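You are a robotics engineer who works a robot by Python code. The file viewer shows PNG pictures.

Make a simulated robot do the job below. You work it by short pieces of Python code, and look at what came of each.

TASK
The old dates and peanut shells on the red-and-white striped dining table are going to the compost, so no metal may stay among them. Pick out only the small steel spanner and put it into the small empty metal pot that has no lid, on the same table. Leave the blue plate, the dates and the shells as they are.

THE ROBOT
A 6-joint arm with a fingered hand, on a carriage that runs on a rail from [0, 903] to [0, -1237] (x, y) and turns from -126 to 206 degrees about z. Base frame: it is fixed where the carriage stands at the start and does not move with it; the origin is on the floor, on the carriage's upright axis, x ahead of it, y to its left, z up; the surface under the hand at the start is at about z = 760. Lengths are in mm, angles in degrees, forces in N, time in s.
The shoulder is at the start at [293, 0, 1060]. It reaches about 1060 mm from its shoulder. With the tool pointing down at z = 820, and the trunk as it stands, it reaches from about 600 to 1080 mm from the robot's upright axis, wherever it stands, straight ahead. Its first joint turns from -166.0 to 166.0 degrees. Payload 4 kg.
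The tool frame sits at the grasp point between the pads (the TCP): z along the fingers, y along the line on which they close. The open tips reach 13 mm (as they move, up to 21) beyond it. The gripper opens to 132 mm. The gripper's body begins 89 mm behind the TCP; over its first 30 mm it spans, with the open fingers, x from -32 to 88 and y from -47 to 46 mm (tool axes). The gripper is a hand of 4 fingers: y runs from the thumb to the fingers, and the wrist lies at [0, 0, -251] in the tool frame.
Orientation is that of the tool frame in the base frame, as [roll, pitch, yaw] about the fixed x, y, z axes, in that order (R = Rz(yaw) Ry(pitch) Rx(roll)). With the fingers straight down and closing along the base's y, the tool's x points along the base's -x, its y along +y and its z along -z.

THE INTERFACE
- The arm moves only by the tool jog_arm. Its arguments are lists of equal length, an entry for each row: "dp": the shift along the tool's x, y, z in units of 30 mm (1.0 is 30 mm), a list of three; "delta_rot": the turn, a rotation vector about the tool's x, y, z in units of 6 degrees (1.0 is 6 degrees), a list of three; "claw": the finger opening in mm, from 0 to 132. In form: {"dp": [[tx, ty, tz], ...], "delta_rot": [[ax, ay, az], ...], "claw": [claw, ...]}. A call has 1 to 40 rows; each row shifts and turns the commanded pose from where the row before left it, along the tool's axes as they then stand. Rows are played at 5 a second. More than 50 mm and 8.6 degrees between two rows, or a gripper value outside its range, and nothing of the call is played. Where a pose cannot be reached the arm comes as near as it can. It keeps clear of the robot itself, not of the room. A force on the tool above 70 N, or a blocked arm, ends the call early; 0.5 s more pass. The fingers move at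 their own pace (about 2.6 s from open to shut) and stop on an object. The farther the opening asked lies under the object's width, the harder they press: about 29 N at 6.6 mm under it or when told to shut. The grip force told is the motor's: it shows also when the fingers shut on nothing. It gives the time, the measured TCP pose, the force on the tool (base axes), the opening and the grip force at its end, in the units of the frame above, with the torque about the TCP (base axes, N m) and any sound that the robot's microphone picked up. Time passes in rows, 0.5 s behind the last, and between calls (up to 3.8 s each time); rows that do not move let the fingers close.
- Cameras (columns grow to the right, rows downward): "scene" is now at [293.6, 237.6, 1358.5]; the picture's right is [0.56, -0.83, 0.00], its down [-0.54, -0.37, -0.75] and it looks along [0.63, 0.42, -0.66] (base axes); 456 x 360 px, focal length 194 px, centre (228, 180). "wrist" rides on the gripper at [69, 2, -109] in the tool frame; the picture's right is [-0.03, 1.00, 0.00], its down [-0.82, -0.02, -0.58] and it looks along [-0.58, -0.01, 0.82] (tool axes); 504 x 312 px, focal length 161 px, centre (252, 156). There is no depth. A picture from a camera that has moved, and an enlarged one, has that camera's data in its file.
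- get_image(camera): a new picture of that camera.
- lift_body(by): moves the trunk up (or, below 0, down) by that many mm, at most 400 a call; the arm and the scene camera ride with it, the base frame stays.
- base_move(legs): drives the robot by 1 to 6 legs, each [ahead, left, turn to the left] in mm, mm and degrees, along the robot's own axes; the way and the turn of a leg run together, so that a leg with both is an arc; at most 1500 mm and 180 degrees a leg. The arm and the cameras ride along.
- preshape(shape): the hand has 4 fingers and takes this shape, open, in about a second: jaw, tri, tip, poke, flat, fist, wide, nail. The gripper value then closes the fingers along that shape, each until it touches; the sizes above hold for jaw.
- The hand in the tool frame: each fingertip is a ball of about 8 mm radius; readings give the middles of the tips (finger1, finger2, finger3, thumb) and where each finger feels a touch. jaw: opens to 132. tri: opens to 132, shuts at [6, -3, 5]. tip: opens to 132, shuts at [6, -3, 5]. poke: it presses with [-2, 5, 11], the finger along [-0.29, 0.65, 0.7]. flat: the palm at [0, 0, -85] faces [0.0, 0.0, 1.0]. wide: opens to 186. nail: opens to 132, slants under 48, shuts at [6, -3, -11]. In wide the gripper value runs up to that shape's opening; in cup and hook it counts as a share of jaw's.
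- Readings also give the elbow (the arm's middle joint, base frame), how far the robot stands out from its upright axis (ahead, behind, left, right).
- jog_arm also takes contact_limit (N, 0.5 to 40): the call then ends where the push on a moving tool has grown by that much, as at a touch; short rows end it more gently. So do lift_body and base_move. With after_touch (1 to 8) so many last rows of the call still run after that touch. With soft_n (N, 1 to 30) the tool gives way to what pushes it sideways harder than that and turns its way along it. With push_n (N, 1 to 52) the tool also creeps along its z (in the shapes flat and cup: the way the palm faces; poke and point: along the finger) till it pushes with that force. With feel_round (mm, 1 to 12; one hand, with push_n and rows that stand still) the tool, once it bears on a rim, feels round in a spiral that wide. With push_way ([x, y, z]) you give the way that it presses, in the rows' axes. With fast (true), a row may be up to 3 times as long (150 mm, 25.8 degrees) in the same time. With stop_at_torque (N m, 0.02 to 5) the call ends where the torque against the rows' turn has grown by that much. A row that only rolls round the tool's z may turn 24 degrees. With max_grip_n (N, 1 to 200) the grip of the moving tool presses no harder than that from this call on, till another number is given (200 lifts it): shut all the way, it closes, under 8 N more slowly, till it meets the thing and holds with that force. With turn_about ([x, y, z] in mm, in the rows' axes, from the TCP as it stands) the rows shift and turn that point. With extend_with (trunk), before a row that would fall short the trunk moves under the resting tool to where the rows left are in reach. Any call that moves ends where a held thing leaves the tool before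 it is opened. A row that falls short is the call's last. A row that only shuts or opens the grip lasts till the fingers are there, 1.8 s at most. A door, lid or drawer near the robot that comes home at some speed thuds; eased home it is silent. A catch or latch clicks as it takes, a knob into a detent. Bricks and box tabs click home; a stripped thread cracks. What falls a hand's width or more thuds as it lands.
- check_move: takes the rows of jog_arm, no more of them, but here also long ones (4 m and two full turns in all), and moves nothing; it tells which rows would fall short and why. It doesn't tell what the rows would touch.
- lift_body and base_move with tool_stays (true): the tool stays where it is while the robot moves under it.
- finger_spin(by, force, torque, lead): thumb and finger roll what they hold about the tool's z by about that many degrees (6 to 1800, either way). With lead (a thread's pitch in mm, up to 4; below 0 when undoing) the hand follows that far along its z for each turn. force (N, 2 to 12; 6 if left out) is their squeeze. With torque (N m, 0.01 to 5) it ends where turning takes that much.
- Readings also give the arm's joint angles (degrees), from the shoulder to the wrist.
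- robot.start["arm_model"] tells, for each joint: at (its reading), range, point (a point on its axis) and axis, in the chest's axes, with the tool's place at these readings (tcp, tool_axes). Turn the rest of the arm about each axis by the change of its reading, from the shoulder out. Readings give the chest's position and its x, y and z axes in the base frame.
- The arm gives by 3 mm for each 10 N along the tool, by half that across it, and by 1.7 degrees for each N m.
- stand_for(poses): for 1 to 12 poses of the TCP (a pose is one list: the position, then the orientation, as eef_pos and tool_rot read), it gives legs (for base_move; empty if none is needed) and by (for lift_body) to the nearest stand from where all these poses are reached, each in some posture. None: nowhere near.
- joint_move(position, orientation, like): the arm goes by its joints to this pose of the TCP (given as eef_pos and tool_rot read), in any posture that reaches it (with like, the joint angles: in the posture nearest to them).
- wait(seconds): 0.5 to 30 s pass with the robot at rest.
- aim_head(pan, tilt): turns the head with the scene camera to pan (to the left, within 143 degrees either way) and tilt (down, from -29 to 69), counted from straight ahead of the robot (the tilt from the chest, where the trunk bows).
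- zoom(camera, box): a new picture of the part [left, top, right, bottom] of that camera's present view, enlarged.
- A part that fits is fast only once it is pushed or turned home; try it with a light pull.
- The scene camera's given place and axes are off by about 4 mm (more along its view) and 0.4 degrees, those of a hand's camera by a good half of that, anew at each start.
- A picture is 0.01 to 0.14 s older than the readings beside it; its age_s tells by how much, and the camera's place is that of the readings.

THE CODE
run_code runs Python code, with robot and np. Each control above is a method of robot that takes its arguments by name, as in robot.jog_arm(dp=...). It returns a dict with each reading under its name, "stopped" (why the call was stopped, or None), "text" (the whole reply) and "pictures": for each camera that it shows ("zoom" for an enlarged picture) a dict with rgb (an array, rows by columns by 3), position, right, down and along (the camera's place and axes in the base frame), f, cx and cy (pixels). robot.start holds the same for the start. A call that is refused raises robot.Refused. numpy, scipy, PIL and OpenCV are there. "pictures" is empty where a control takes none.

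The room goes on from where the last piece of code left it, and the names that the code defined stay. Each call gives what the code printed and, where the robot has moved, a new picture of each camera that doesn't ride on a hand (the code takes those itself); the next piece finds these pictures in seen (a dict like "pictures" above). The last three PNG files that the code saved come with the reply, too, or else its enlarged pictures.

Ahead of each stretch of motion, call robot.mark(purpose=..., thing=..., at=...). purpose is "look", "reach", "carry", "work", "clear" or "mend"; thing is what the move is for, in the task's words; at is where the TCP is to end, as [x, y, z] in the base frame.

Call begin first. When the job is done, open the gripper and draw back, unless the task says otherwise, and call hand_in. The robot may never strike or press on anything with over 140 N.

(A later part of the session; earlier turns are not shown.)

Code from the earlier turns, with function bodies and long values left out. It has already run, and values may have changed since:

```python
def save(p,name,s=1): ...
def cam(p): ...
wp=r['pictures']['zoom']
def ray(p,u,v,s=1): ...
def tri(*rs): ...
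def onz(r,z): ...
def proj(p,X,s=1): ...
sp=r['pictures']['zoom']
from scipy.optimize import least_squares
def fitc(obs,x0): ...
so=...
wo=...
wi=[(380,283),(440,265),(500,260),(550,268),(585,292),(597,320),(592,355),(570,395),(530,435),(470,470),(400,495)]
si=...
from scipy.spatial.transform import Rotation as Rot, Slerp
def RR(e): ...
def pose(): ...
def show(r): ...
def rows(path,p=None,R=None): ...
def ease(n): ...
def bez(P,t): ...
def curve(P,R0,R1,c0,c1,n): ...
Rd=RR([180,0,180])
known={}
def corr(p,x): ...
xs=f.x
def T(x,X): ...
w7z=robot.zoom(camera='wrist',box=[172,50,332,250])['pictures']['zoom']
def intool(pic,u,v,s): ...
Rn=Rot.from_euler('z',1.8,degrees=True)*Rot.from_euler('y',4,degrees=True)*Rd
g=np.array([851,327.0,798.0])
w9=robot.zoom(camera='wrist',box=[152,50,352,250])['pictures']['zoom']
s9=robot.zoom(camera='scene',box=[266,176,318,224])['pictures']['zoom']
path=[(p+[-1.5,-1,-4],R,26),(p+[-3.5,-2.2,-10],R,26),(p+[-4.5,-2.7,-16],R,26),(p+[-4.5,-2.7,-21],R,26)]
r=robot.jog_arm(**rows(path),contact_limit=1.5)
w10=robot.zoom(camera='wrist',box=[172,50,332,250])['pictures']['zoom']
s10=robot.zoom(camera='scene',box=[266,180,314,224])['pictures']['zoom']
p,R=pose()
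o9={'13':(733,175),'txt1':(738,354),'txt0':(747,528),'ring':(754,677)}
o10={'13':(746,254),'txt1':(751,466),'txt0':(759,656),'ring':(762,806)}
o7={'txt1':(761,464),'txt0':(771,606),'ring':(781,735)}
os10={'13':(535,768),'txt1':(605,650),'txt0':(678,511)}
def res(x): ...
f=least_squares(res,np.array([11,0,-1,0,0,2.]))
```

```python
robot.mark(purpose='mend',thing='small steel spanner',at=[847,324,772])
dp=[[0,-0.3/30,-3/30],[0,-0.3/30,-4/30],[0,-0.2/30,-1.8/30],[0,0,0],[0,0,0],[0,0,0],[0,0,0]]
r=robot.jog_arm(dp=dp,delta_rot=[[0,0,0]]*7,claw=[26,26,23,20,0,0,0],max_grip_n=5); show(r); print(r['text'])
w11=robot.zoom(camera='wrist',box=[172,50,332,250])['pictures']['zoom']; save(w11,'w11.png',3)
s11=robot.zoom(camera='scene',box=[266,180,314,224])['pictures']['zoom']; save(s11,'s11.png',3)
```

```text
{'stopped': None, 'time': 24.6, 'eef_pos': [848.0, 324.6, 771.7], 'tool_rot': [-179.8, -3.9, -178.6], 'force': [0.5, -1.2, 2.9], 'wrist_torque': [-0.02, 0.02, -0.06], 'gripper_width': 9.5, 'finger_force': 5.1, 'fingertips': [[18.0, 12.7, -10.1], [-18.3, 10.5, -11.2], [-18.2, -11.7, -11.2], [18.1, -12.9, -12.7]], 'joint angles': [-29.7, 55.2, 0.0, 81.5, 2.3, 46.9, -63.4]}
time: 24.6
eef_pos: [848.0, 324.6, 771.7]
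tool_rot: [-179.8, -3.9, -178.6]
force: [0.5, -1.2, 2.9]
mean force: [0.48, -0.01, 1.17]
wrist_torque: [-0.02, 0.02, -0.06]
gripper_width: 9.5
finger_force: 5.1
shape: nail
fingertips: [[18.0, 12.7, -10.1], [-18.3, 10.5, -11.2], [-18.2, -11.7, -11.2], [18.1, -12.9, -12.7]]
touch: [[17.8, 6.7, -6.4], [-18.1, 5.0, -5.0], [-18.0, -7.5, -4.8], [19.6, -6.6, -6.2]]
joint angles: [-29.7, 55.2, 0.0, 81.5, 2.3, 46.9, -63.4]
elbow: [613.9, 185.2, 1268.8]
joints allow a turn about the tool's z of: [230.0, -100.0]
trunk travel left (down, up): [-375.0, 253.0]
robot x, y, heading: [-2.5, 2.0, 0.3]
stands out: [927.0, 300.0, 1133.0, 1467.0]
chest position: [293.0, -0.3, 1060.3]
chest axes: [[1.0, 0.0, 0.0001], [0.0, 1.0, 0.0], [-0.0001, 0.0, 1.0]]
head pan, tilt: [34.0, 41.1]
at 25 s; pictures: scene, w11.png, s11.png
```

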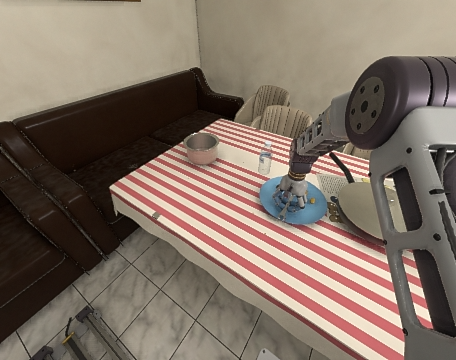

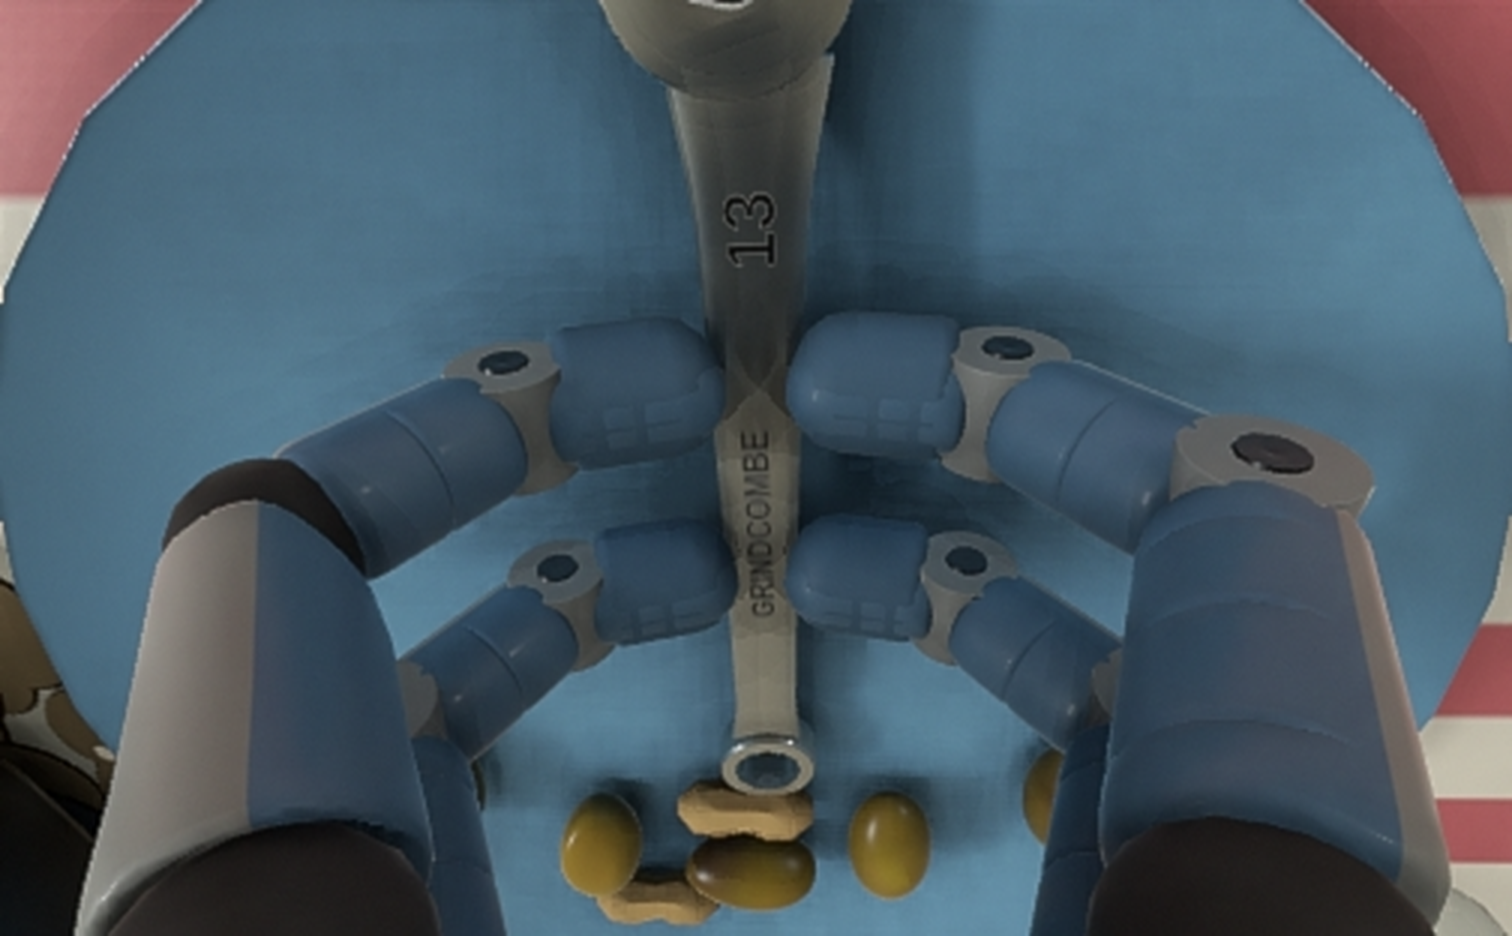

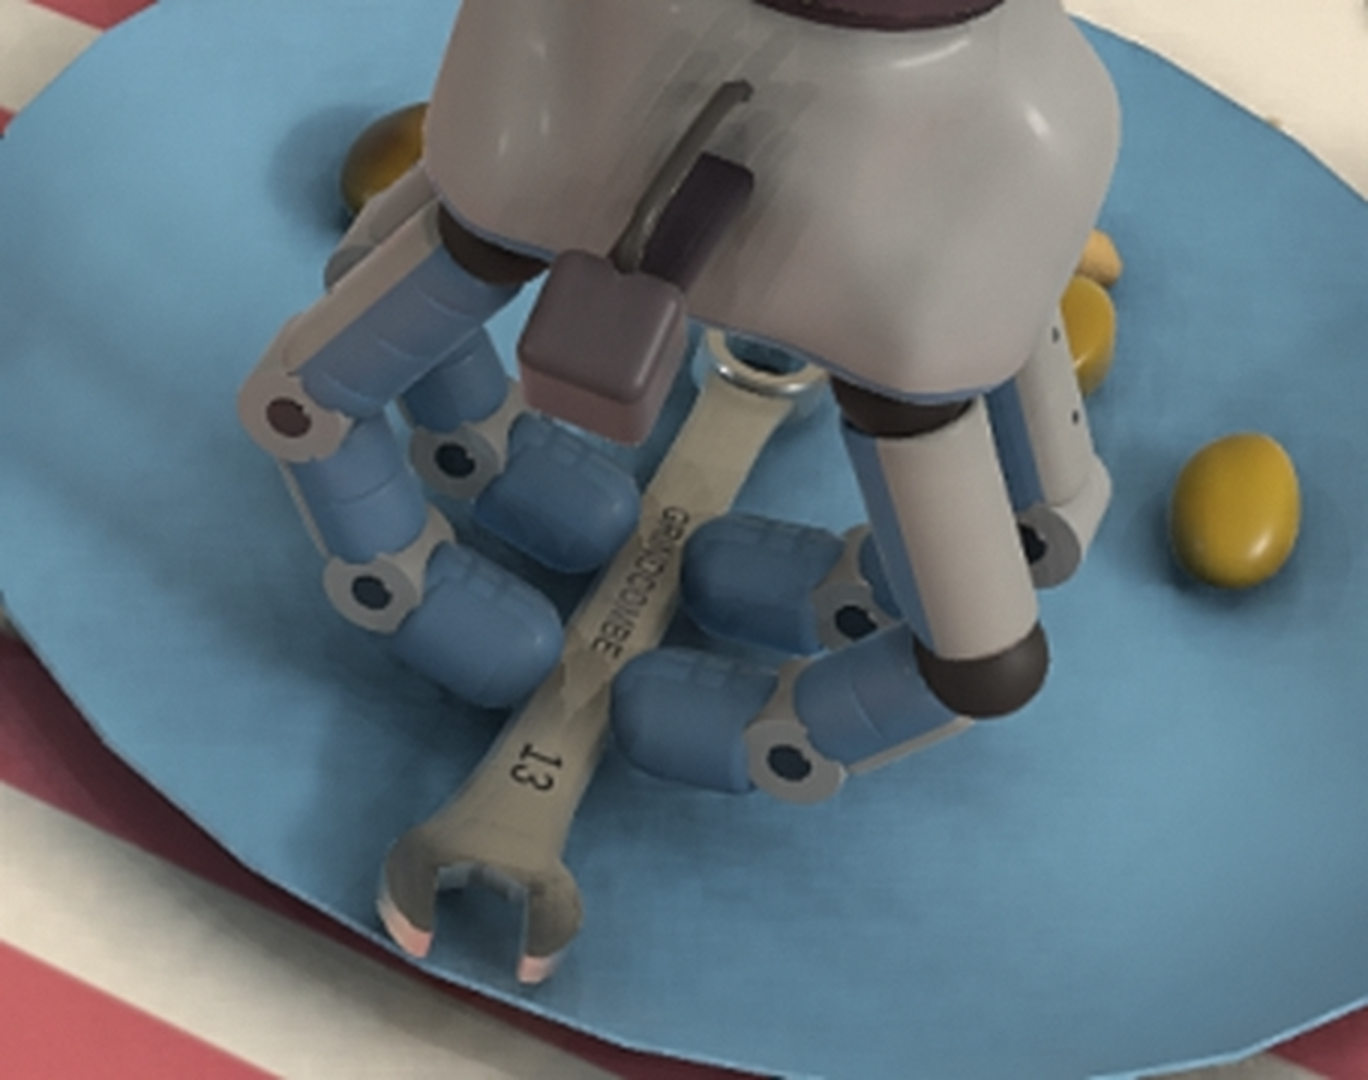

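```python
robot.mark(purpose='carry',thing='small steel spanner',at=[845,325,797])
p,R=pose()
path=[(p+[-0.3*i,0,z],R,0) for i,z in enumerate([1.5,4,8,14,20,25])]
r=robot.jog_arm(**rows(path)); show(r); print(r.get('touch'), r.get('mean force'))
w12=robot.zoom(camera='wrist',box=[172,20,332,240])['pictures']['zoom']; save(w12,'w12.png',3)
s12=robot.zoom(camera='scene',box=[266,176,314,224])['pictures']['zoom']; save(s12,'s12.png',3)
```

```text
{'stopped': None, 'time': 27.1, 'eef_pos': [847.1, 324.3, 796.0], 'tool_rot': [-179.8, -4.0, -178.5], 'force': [-0.3, -0.6, -0.7], 'wrist_torque': [-0.01, -0.02, -0.01], 'gripper_width': 8.8, 'finger_force': 4.7, 'fingertips': [[18.0, 12.7, -10.1], [-18.3, 10.5, -11.2], [-18.2, -11.7, -11.2], [17.3, -13.3, -11.9]], 'joint angles': [-29.8, 52.8, 0.0, 82.1, 2.2, 48.6, -63.2]}
[[18.1, 6.4, -5.8], [-19.9, 6.1, -4.1], [-16.3, -7.7, -4.0], [19.1, -7.8, -6.2]] None
at 27 s; pictures: scene, w12.png, s12.png
```

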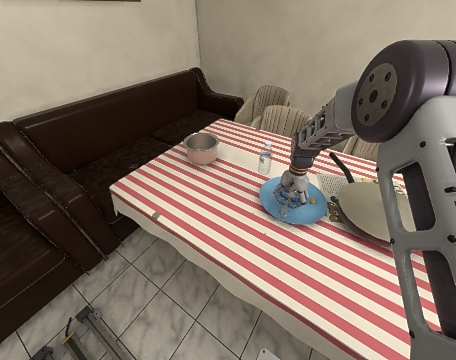

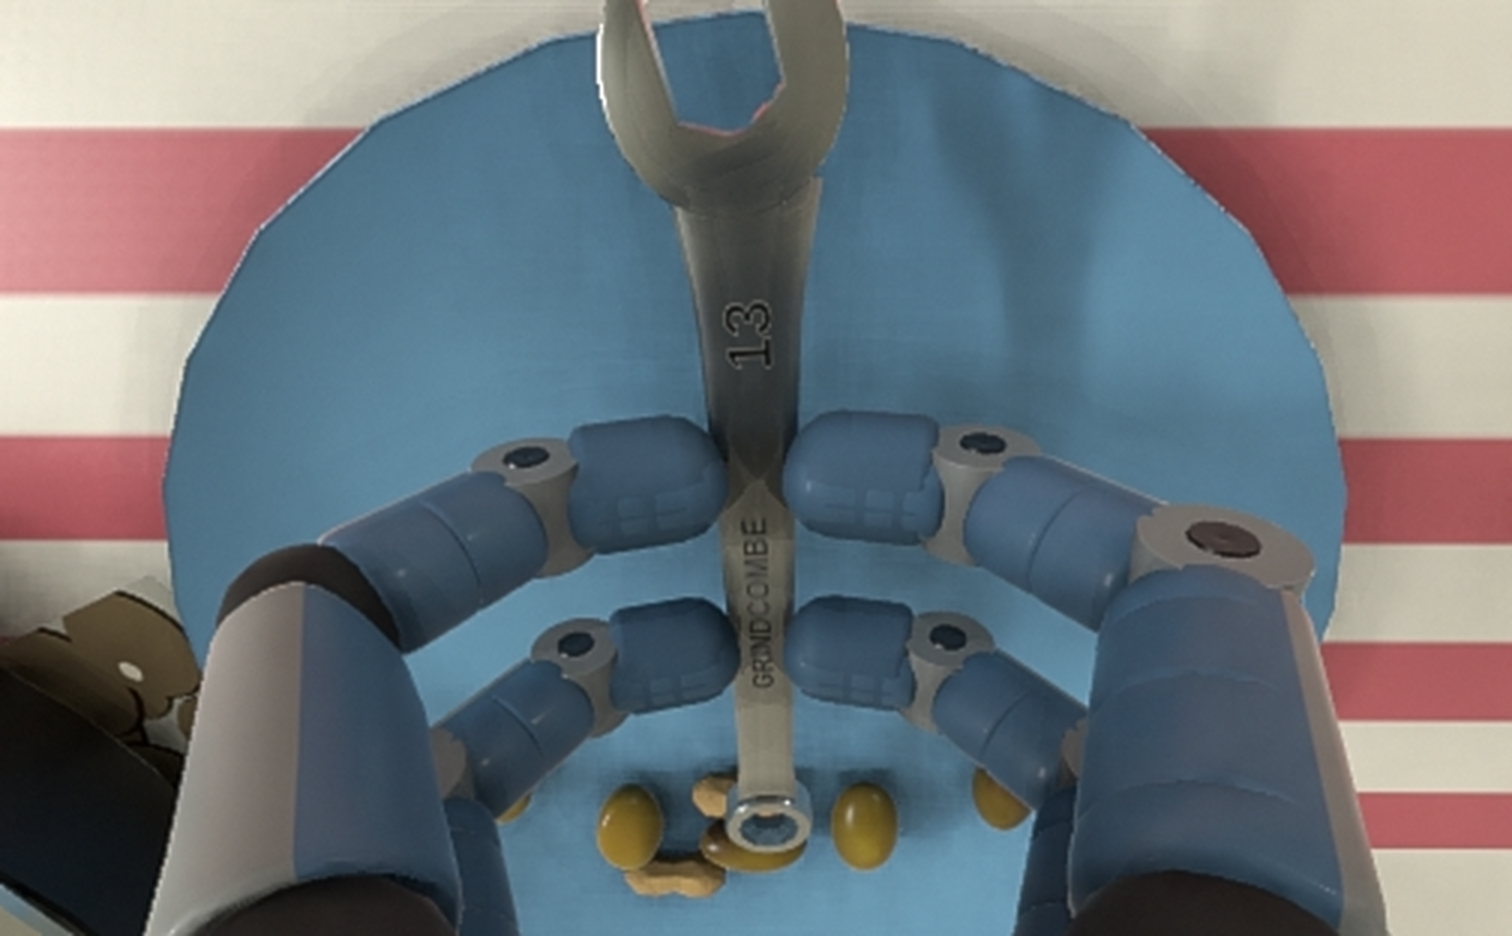

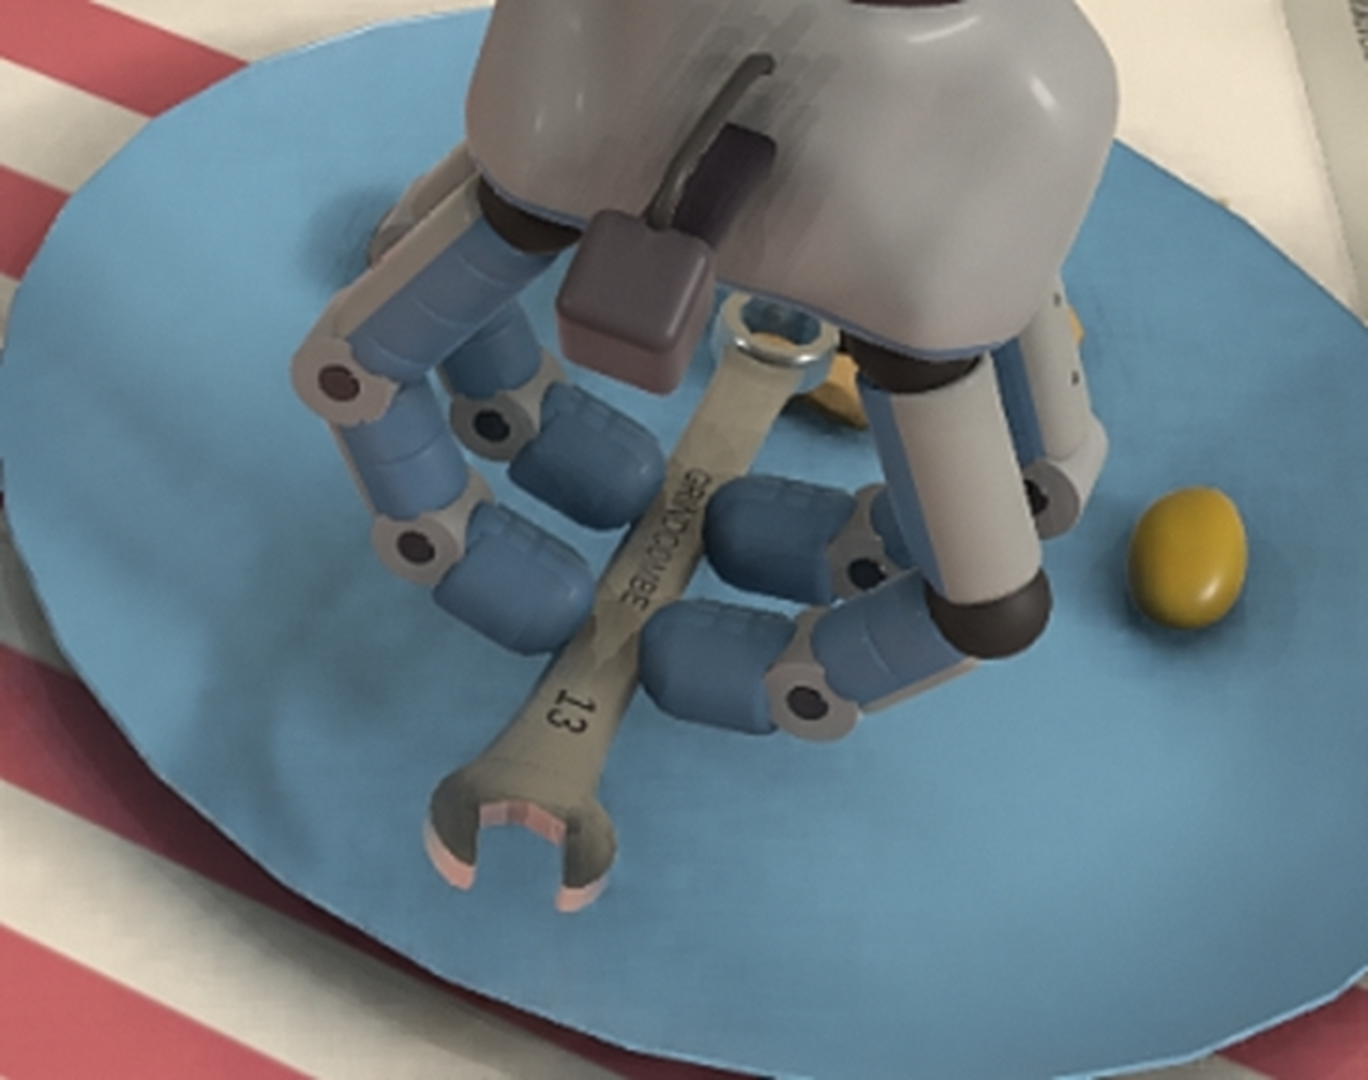

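```python
robot.mark(purpose='carry',thing='small steel spanner',at=[825,790,895])
p,R=pose()
path=curve([p,p+[-8,0,50],[825,330,895]],R,R,0,0,8)
r=robot.jog_arm(**rows(path)); show(r); print(r.get('touch'))
if r['stopped'] is None and r['gripper_width']>7:
    r=robot.base_move(legs=[[0,460,0]]); show(r); print(r['text'])
w13=robot.get_image(camera='wrist')['pictures']['wrist']; save(w13,'w13.png',3)
```

```text
{'stopped': None, 'time': 29.2, 'eef_pos': [823.6, 330.7, 896.1], 'tool_rot': [-179.8, -4.0, -178.5], 'force': [0.2, -0.2, -0.2], 'wrist_torque': [0.01, 0.0, -0.02], 'gripper_width': 8.7, 'finger_force': 5.2, 'fingertips': [[18.2, 10.9, -11.1], [-17.7, 11.4, -11.8], [-18.2, -11.7, -11.2], [17.3, -13.3, -11.9]], 'joint angles': [-31.2, 42.8, 0.0, 84.6, 2.1, 56.1, -61.5]}
[[19.0, 6.0, -5.2], [-21.0, 5.9, -4.3], [-15.0, -6.7, -3.8], [18.9, -7.7, -5.4]]
{'stopped': None, 'time': 31.8, 'eef_pos': [823.5, 790.7, 895.9], 'tool_rot': [-179.7, -4.0, -178.6], 'force': [0.7, 0.3, -0.9], 'wrist_torque': [-0.02, 0.01, -0.01], 'gripper_width': 8.7, 'finger_force': 4.7, 'fingertips': [[18.2, 10.9, -11.1], [-19.0, 10.9, -11.4], [-18.2, -11.7, -11.2], [17.3, -13.3, -11.9]], 'joint angles': [-31.2, 42.8, 0.0, 84.6, 2.1, 56.1, -61.5]}
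time: 31.8
eef_pos: [823.5, 790.7, 895.9]
tool_rot: [-179.7, -4.0, -178.6]
force: [0.7, 0.3, -0.9]
wrist_torque: [-0.02, 0.01, -0.01]
gripper_width: 8.7
finger_force: 4.7
shape: nail
fingertips: [[18.2, 10.9, -11.1], [-19.0, 10.9, -11.4], [-18.2, -11.7, -11.2], [17.3, -13.3, -11.9]]
touch: [[19.3, 6.6, -5.4], [-20.8, 5.4, -3.6], [-14.7, -7.4, -3.7], [19.8, -8.1, -4.1]]
joint angles: [-31.2, 42.8, 0.0, 84.6, 2.1, 56.1, -61.5]
elbow: [565.9, 624.7, 1346.4]
trunk travel left (down, up): [-375.0, 253.0]
robot x, y, heading: [2.0, 460.4, -0.1]
stands out: [903.0, 300.0, 673.0, 1927.0]
chest position: [293.5, 459.4, 1059.5]
chest axes: [[1.0, -0.0011, 0.0], [0.0011, 1.0, -0.0004], [0.0, 0.0004, 1.0]]
head pan, tilt: [34.0, 41.1]
at 32 s; pictures: scene, w13.png
```

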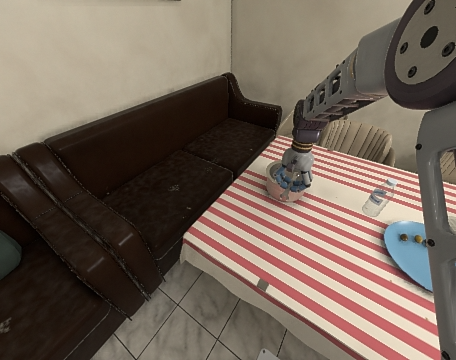

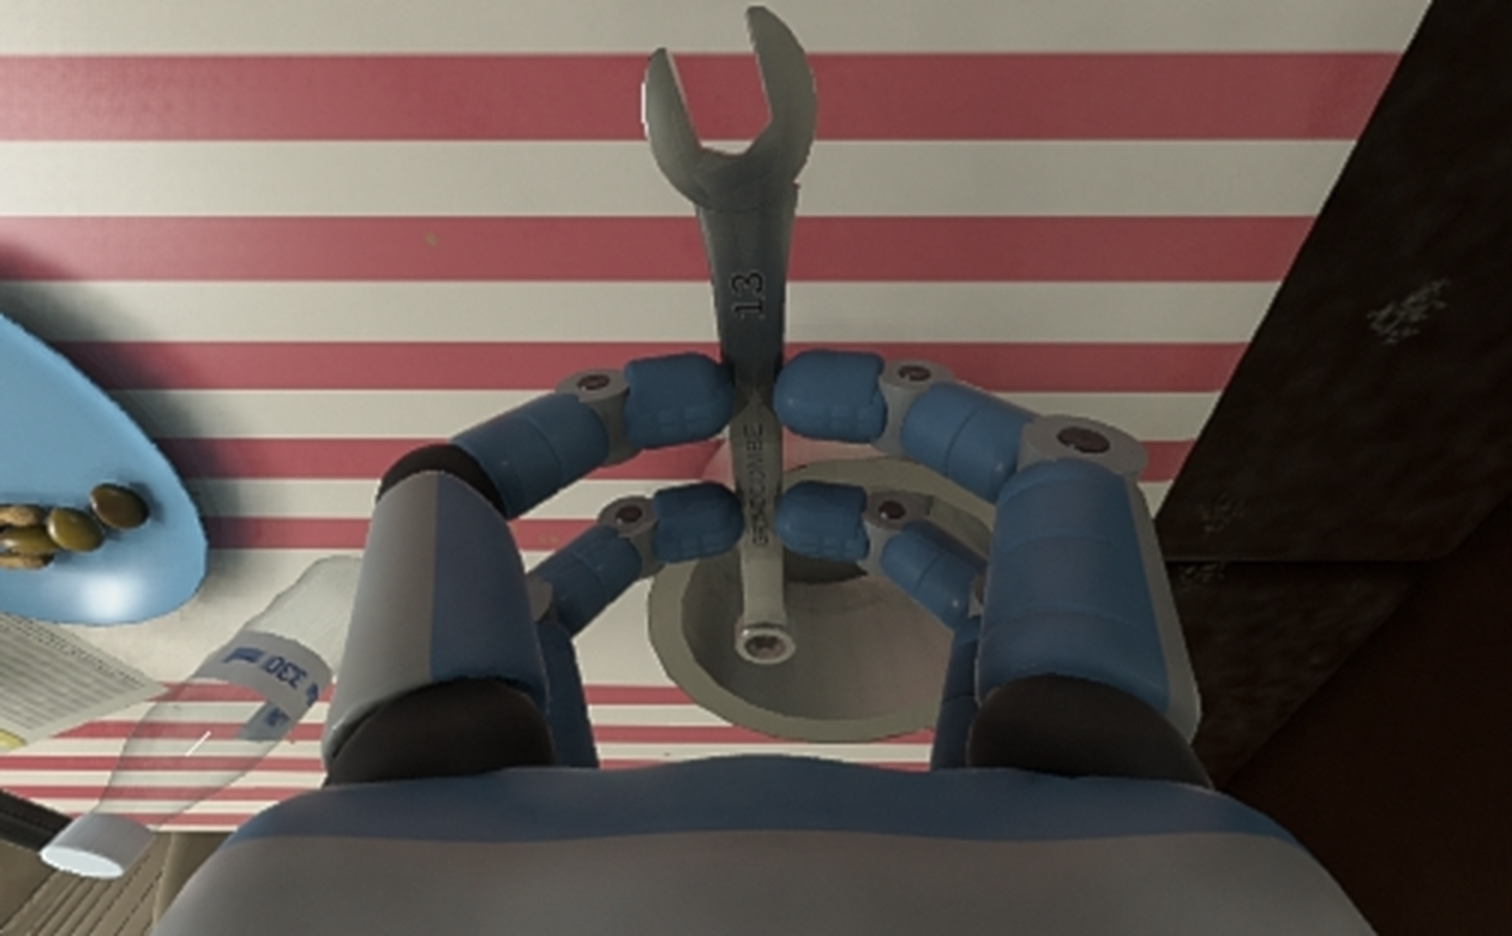

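```python
w14=robot.zoom(camera='wrist',box=[200,135,350,255])['pictures']['zoom']; save(w14,'w14.png',3)
s14=robot.zoom(camera='scene',box=[256,152,320,210])['pictures']['zoom']; save(s14,'s14.png',3)
po=[(648,610),(655,650),(680,688),(720,715),(780,735),(850,743),(915,735),(657,575),(800,467),(850,459),(900,459)]
pi_=[(682,610),(690,650),(720,685),(780,711),(850,719),(900,714),(935,703),(688,580)]
print('outer ww',fitc([(w13,po,3),(wp,wo,2)],[950,840,850,90]),'all',fitc([(w13,po,3),(wp,wo,2),(corr(sp,xs),so,2)],[950,840,850,90]),'ws',fitc([(w13,po,3),(corr(sp,xs),so,2)],[950,840,850,90]))
print('inner ww',fitc([(w13,pi_,3),(wp,wi,2)],[950,840,850,80]),'all',fitc([(w13,pi_,3),(wp,wi,2),(corr(sp,xs),si,2)],[950,840,850,80]),'ws',fitc([(w13,pi_,3),(corr(sp,xs),si,2)],[950,840,850,80]))
```

```text
outer ww (array([942.7, 831.9, 858.8,  92.5]), np.float64(1.2)) all (array([942.2, 830.7, 857.7,  92.4]), np.float64(2.38)) ws (array([942.8, 830.1, 856.8,  92. ]), np.float64(1.9))
inner ww (array([941.4, 831.1, 856.2,  76.8]), np.float64(1.16)) all (array([942.5, 831.1, 853.5,  77.8]), np.float64(2.67)) ws (array([942.8, 830.7, 852.4,  77.8]), np.float64(2.21))
at 32 s; pictures: w14.png, s14.png
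```

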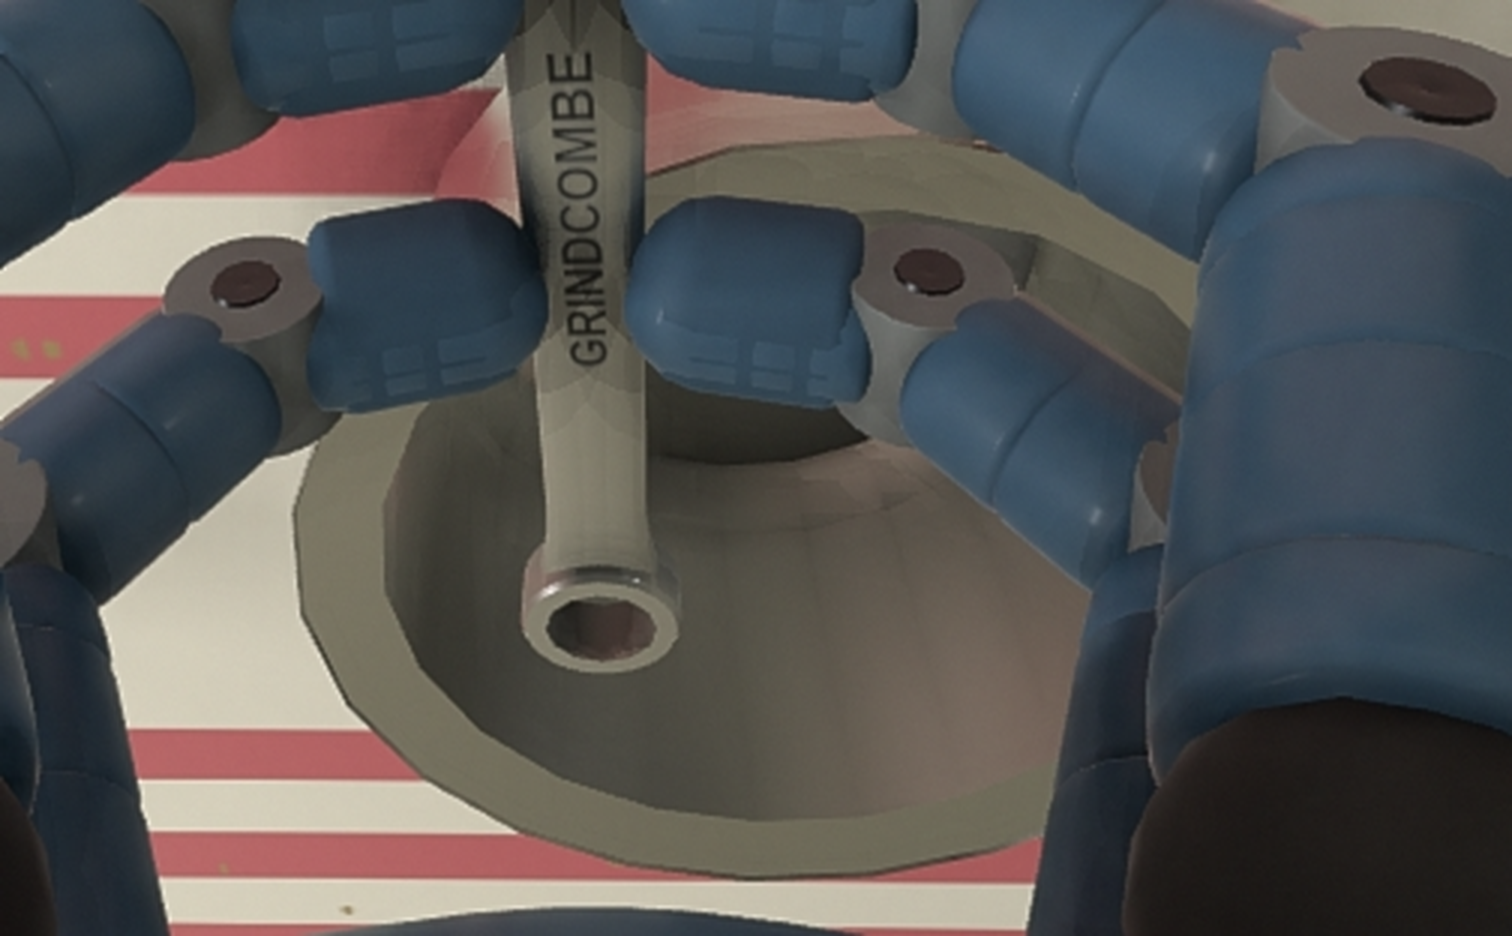

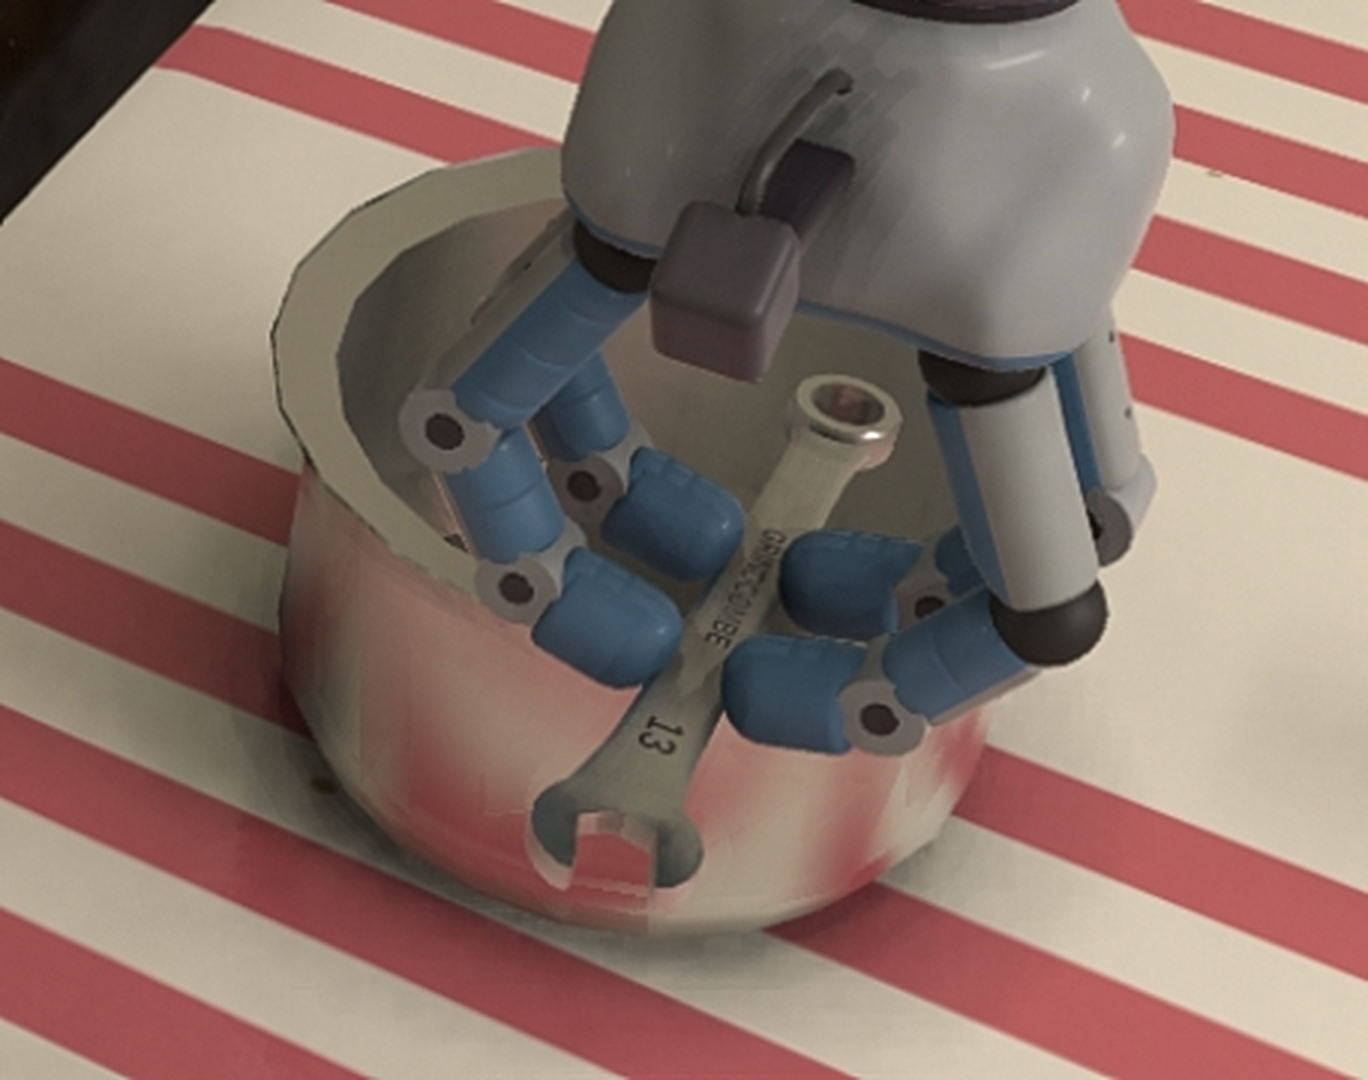

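```python
p,R=pose()
print('flat bottom edge',onz(ray(w14,750,463,3),762), 'fillet top', onz(ray(w14,760,530,3),785))
for name,u,v,x in [('PIP',1082,440,28),('PIPout',1147,455,27),('DIP',912,373,26.5),('DIPout',955,378,26),('thumbPIPout',377,490,18),('thumbDIP',594,383,26.5)]:
    o,d=intool(w13,u,v,3); print(name,(o+d*(x-o[0])/d[0]).round(1))
for name,a_,b_ in [('PIP',(1082,440),(443,430)),('DIP',(912,373),(517,588)),('tDIP',(594,383),(884,719))]:
    X,e=tri(ray(w13,*a_,3),ray(corr(s14,xs),*b_,3)); print(name,R.inv().apply(X-p).round(1),e)
for name,u,v,z in [('ringtop',765,644,-6),('tip',757,8,-7),('13',748,295,-7.5)]:
    o,d=intool(w13,u,v,3); print(name,(o+d*(z-o[2])/d[2]).round(1))
C=np.array([942,831.])
def potpose(yaw,th,s,z):
    Q=Rot.from_euler('z',yaw,degrees=True)*Rot.from_euler('y',th,degrees=True)*Rd
    u=-np.array([np.cos(np.radians(yaw)),np.sin(np.radians(yaw))])
    return np.array([*(C+u*s),z]),Q
for yaw in (-60,-75,-90):
    g1,Q=potpose(yaw,36.5,20,890); g2,_=potpose(yaw,36.5,24,820)
    pa=curve([p,g1],R,Q,0,0,18)+curve([g1,g2],Q,Q,0,0,8)
    print(yaw,robot.check_move(**rows(pa))['text'])
```

```text
flat bottom edge [1008.5  833.9  762. ] fillet top [1009.   833.9  785. ]
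PIP [ 28.   48.1 -46.9]
PIPout [ 27.   56.4 -49.8]
DIP [ 26.5  30.1 -18.1]
DIPout [ 26.   38.3 -19.9]
thumbPIPout [ 18.  -68.5 -42.5]
thumbDIP [ 26.5 -34.7 -19.2]
PIP [ 24.3  52.5 -41.3] [0.1, 0.1]
DIP [ 24.2  32.3 -13.5] [0.6, 0.6]
tDIP [ 25.7 -35.1 -16.7] [0.5, 0.5]
ringtop [-81.4  -1.4  -6. ]
tip [83.3 -0.  -7. ]
13 [39.9 -3.  -7.5]
-60 every row is in reach
fingertips at the last pose, as now bent (base frame): [[936.0, 862.0, 840.0], [951.0, 837.0, 819.0], [931.0, 826.0, 818.0], [915.0, 850.0, 840.0]]
-75 every row is in reach
fingertips at the last pose, as now bent (base frame): [[945.0, 863.0, 840.0], [953.0, 835.0, 818.0], [930.0, 829.0, 818.0], [922.0, 856.0, 840.0]]
-90 every row is in reach
fingertips at the last pose, as now bent (base frame): [[954.0, 861.0, 840.0], [954.0, 832.0, 818.0], [931.0, 832.0, 818.0], [930.0, 861.0, 840.0]]
at 32 s; pictures: scene
```

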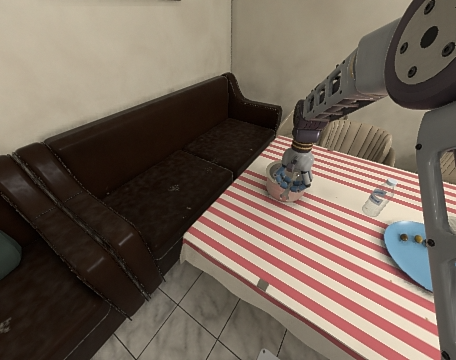

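```python
YAW=-65
p,R=pose()
g1,Q=potpose(YAW,36.5,20,885); g2,_=potpose(YAW,36.5,23,821)
robot.mark(purpose='carry',thing='small steel spanner',at=g2.round().tolist())
pa=curve([p,(p+g1)/2+[0,5,14],g1],R,Q,0,0,17)
for q,Qq,c in pa[::2]:
    e=q+Qq.apply([-89,0,3]); print(q.round(),'ring r',np.hypot(*(e[:2]-C)).round(),'z',e[2].round())
r=robot.jog_arm(**rows(pa)); show(r); print(r.get('touch'))
w15=robot.get_image(camera='wrist')['pictures']['wrist']; save(w15,'w15.png',3)
s15=robot.zoom(camera='scene',box=[252,146,324,210])['pictures']['zoom']; save(s15,'s15.png',3)
```

```text
[824. 791. 896.] ring r 48.0 z 886.0
[832. 796. 897.] ring r 46.0 z 884.0
[845. 804. 898.] ring r 45.0 z 880.0
[863. 814. 898.] ring r 47.0 z 872.0
[884. 825. 897.] ring r 51.0 z 861.0
[903. 835. 894.] ring r 53.0 z 850.0
[919. 843. 890.] ring r 52.0 z 839.0
[930. 847. 886.] ring r 51.0 z 832.0
[934. 849. 885.] ring r 50.0 z 830.0
{'stopped': None, 'time': 35.6, 'eef_pos': [935.4, 847.5, 884.9], 'tool_rot': [179.6, -36.6, 115.1], 'force': [-0.2, 0.0, -1.8], 'wrist_torque': [-0.01, -0.02, 0.01], 'gripper_width': 8.8, 'finger_force': 4.9, 'fingertips': [[18.2, 10.9, -11.1], [-19.0, 10.9, -11.4], [-18.2, -11.7, -11.2], [17.3, -13.3, -11.9]], 'joint angles': [-19.8, 62.2, 0.0, 54.8, 38.8, 71.4, -20.8]}
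[[18.4, 6.2, -5.4], [-22.6, 5.5, -3.9], [-14.6, -6.5, -3.5], [20.1, -7.8, -5.8]]
at 36 s; pictures: scene, w15.png, s15.png
```

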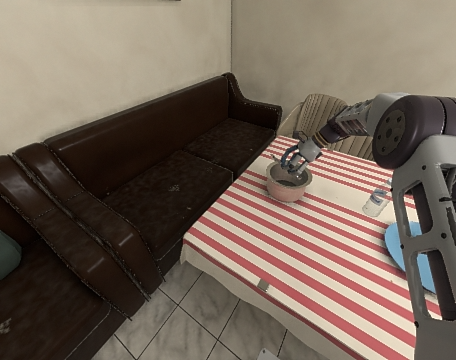

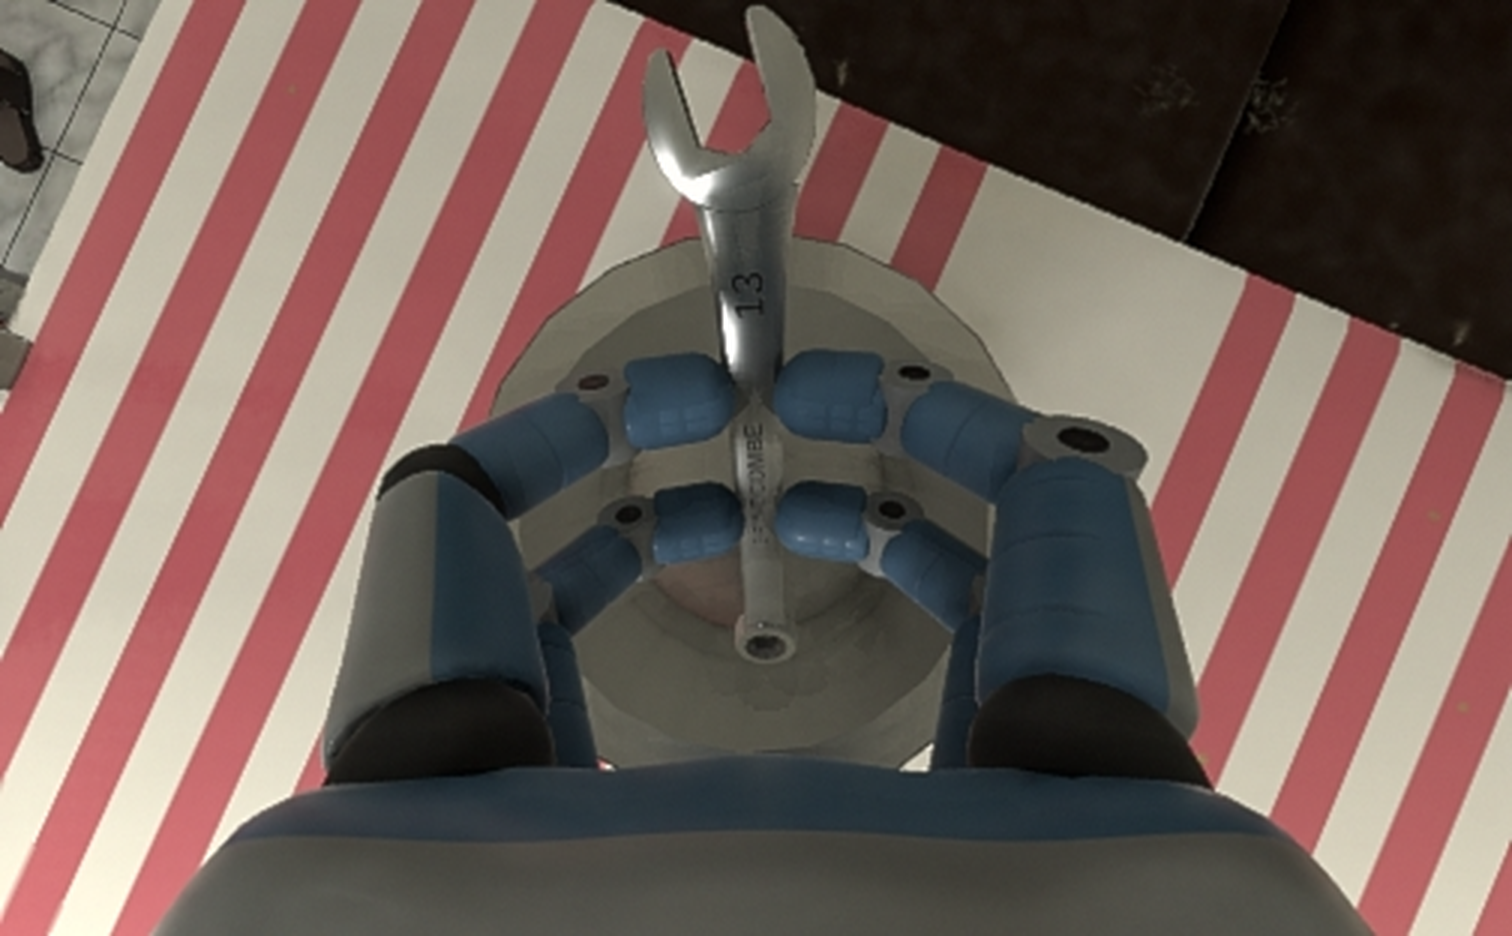

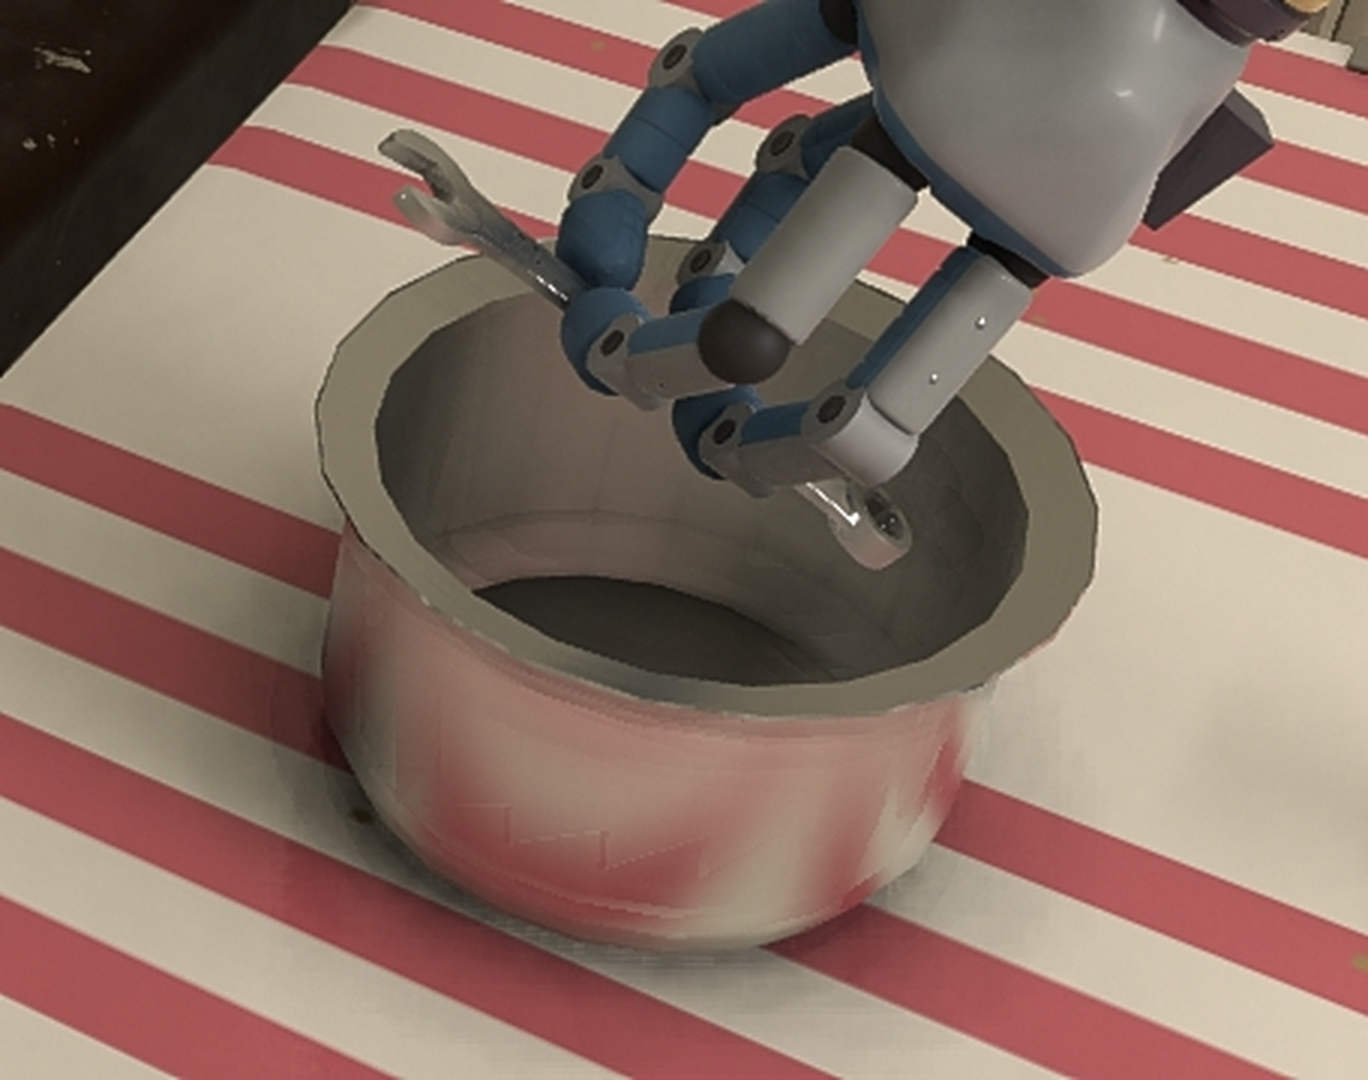

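```python
p,R=pose()
po2=[(497,392),(545,318),(612,268),(692,238),(840,243),(915,280),(978,335),(1012,395),(605,762),(925,750)]
pi2=[(570,360),(630,315),(700,288),(830,294),(890,325),(583,672),(630,715),(700,745),(760,751),(830,742),(895,712),(945,655)]
print('outer',fitc([(w13,po,3),(w15,po2,3)],[950,840,850,90]),fitc([(w13,po,3),(w15,po2,3),(wp,wo,2)],[950,840,850,90]))
print('inner',fitc([(w13,pi_,3),(w15,pi2,3)],[950,840,850,80]),fitc([(w13,pi_,3),(w15,pi2,3),(wp,wi,2)],[950,840,850,80]))
fb=[(660,580),(690,610),(730,626),(820,612),(850,585)]
fb14=[(660,455),(750,463),(810,456),(865,440)]
sb=[(475,591),(540,577),(620,577),(700,595),(770,628),(830,675)]
for z in (760,764,768,772):
    print(z,[np.hypot(*(onz(ray(w15,u,v,3),z)[:2]-C)).round() for u,v in fb],[np.hypot(*(onz(ray(w14,u,v,3),z)[:2]-C)).round() for u,v in fb14],[np.hypot(*(onz(ray(corr(s15,xs),u,v,3),z)[:2]-C)).round() for u,v in sb])
o,d=intool(w15,765,644,3); 
X,e=tri(ray(w15,765,644,3),ray(corr(s15,xs),886,512,3)); print('ring top',R.inv().apply(X-p).round(1),e)
X,e=tri(ray(w15,757,8,3),ray(corr(s15,xs),388,142,3)); print('tip',R.inv().apply(X-p).round(1),e)
```

```text
outer (array([940. , 829.1, 861.4,  89.9]), np.float64(1.18)) (array([939.8, 829.5, 861.2,  90.5]), np.float64(1.44))
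inner (array([940.6, 829. , 857.5,  75.7]), np.float64(1.46)) (array([940.3, 829.3, 857.5,  76.1]), np.float64(1.36))
760 [np.float64(69.0), np.float64(70.0), np.float64(69.0), np.float64(67.0), np.float64(65.0)] [np.float64(69.0), np.float64(69.0), np.float64(69.0), np.float64(69.0)] [np.float64(65.0), np.float64(66.0), np.float64(68.0), np.float64(69.0), np.float64(69.0), np.float64(69.0)]
764 [np.float64(67.0), np.float64(69.0), np.float64(68.0), np.float64(66.0), np.float64(64.0)] [np.float64(65.0), np.float64(65.0), np.float64(65.0), np.float64(65.0)] [np.float64(62.0), np.float64(62.0), np.float64(63.0), np.float64(64.0), np.float64(65.0), np.float64(65.0)]
768 [np.float64(66.0), np.float64(67.0), np.float64(67.0), np.float64(65.0), np.float64(63.0)] [np.float64(62.0), np.float64(61.0), np.float64(61.0), np.float64(61.0)] [np.float64(59.0), np.float64(58.0), np.float64(58.0), np.float64(59.0), np.float64(60.0), np.float64(62.0)]
772 [np.float64(65.0), np.float64(66.0), np.float64(66.0), np.float64(64.0), np.float64(62.0)] [np.float64(58.0), np.float64(57.0), np.float64(56.0), np.float64(57.0)] [np.float64(55.0), np.float64(54.0), np.float64(54.0), np.float64(55.0), np.float64(56.0), np.float64(59.0)]
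ring top [-76.4  -0.9  -7.5] [0.3, 0.3]
tip [84.9  0.3 -3.3] [0.1, 0.1]
at 36 s; pictures: none, as the robot has not moved
```

```python
C=np.array([940.3,829.3])
p,R=pose()
g2,Q=potpose(YAW,36.5,20.5,819)
robot.mark(purpose='carry',thing='small steel spanner',at=g2.round().tolist())
pa=curve([p,np.array([g2[0],g2[1],855]),g2],R,R,0,0,12)
r=robot.jog_arm(**rows(pa),contact_limit=1.8); show(r); print(r.get('touch'))
w16=robot.get_image(camera='wrist')['pictures']['wrist']; save(w16,'w16.png',3)
s16=robot.zoom(camera='scene',box=[252,146,324,210])['pictures']['zoom']; save(s16,'s16.png',3)
```

```text
{'stopped': None, 'time': 39.0, 'eef_pos': [928.6, 847.1, 819.5], 'tool_rot': [179.6, -36.6, 115.1], 'force': [-0.7, -0.1, -0.3], 'wrist_torque': [-0.01, 0.02, -0.01], 'gripper_width': 8.8, 'finger_force': 4.8, 'fingertips': [[18.2, 10.9, -11.1], [-18.2, 12.2, -10.5], [-18.2, -11.7, -11.2], [17.3, -13.3, -11.9]], 'joint angles': [-19.9, 66.8, 0.0, 55.9, 40.2, 66.9, -24.7]}
[[18.8, 6.8, -5.2], [-22.7, 5.4, -3.4], [-14.2, -6.3, -4.2], [19.5, -7.2, -5.2]]
at 39 s; pictures: scene, w16.png, s16.png
```

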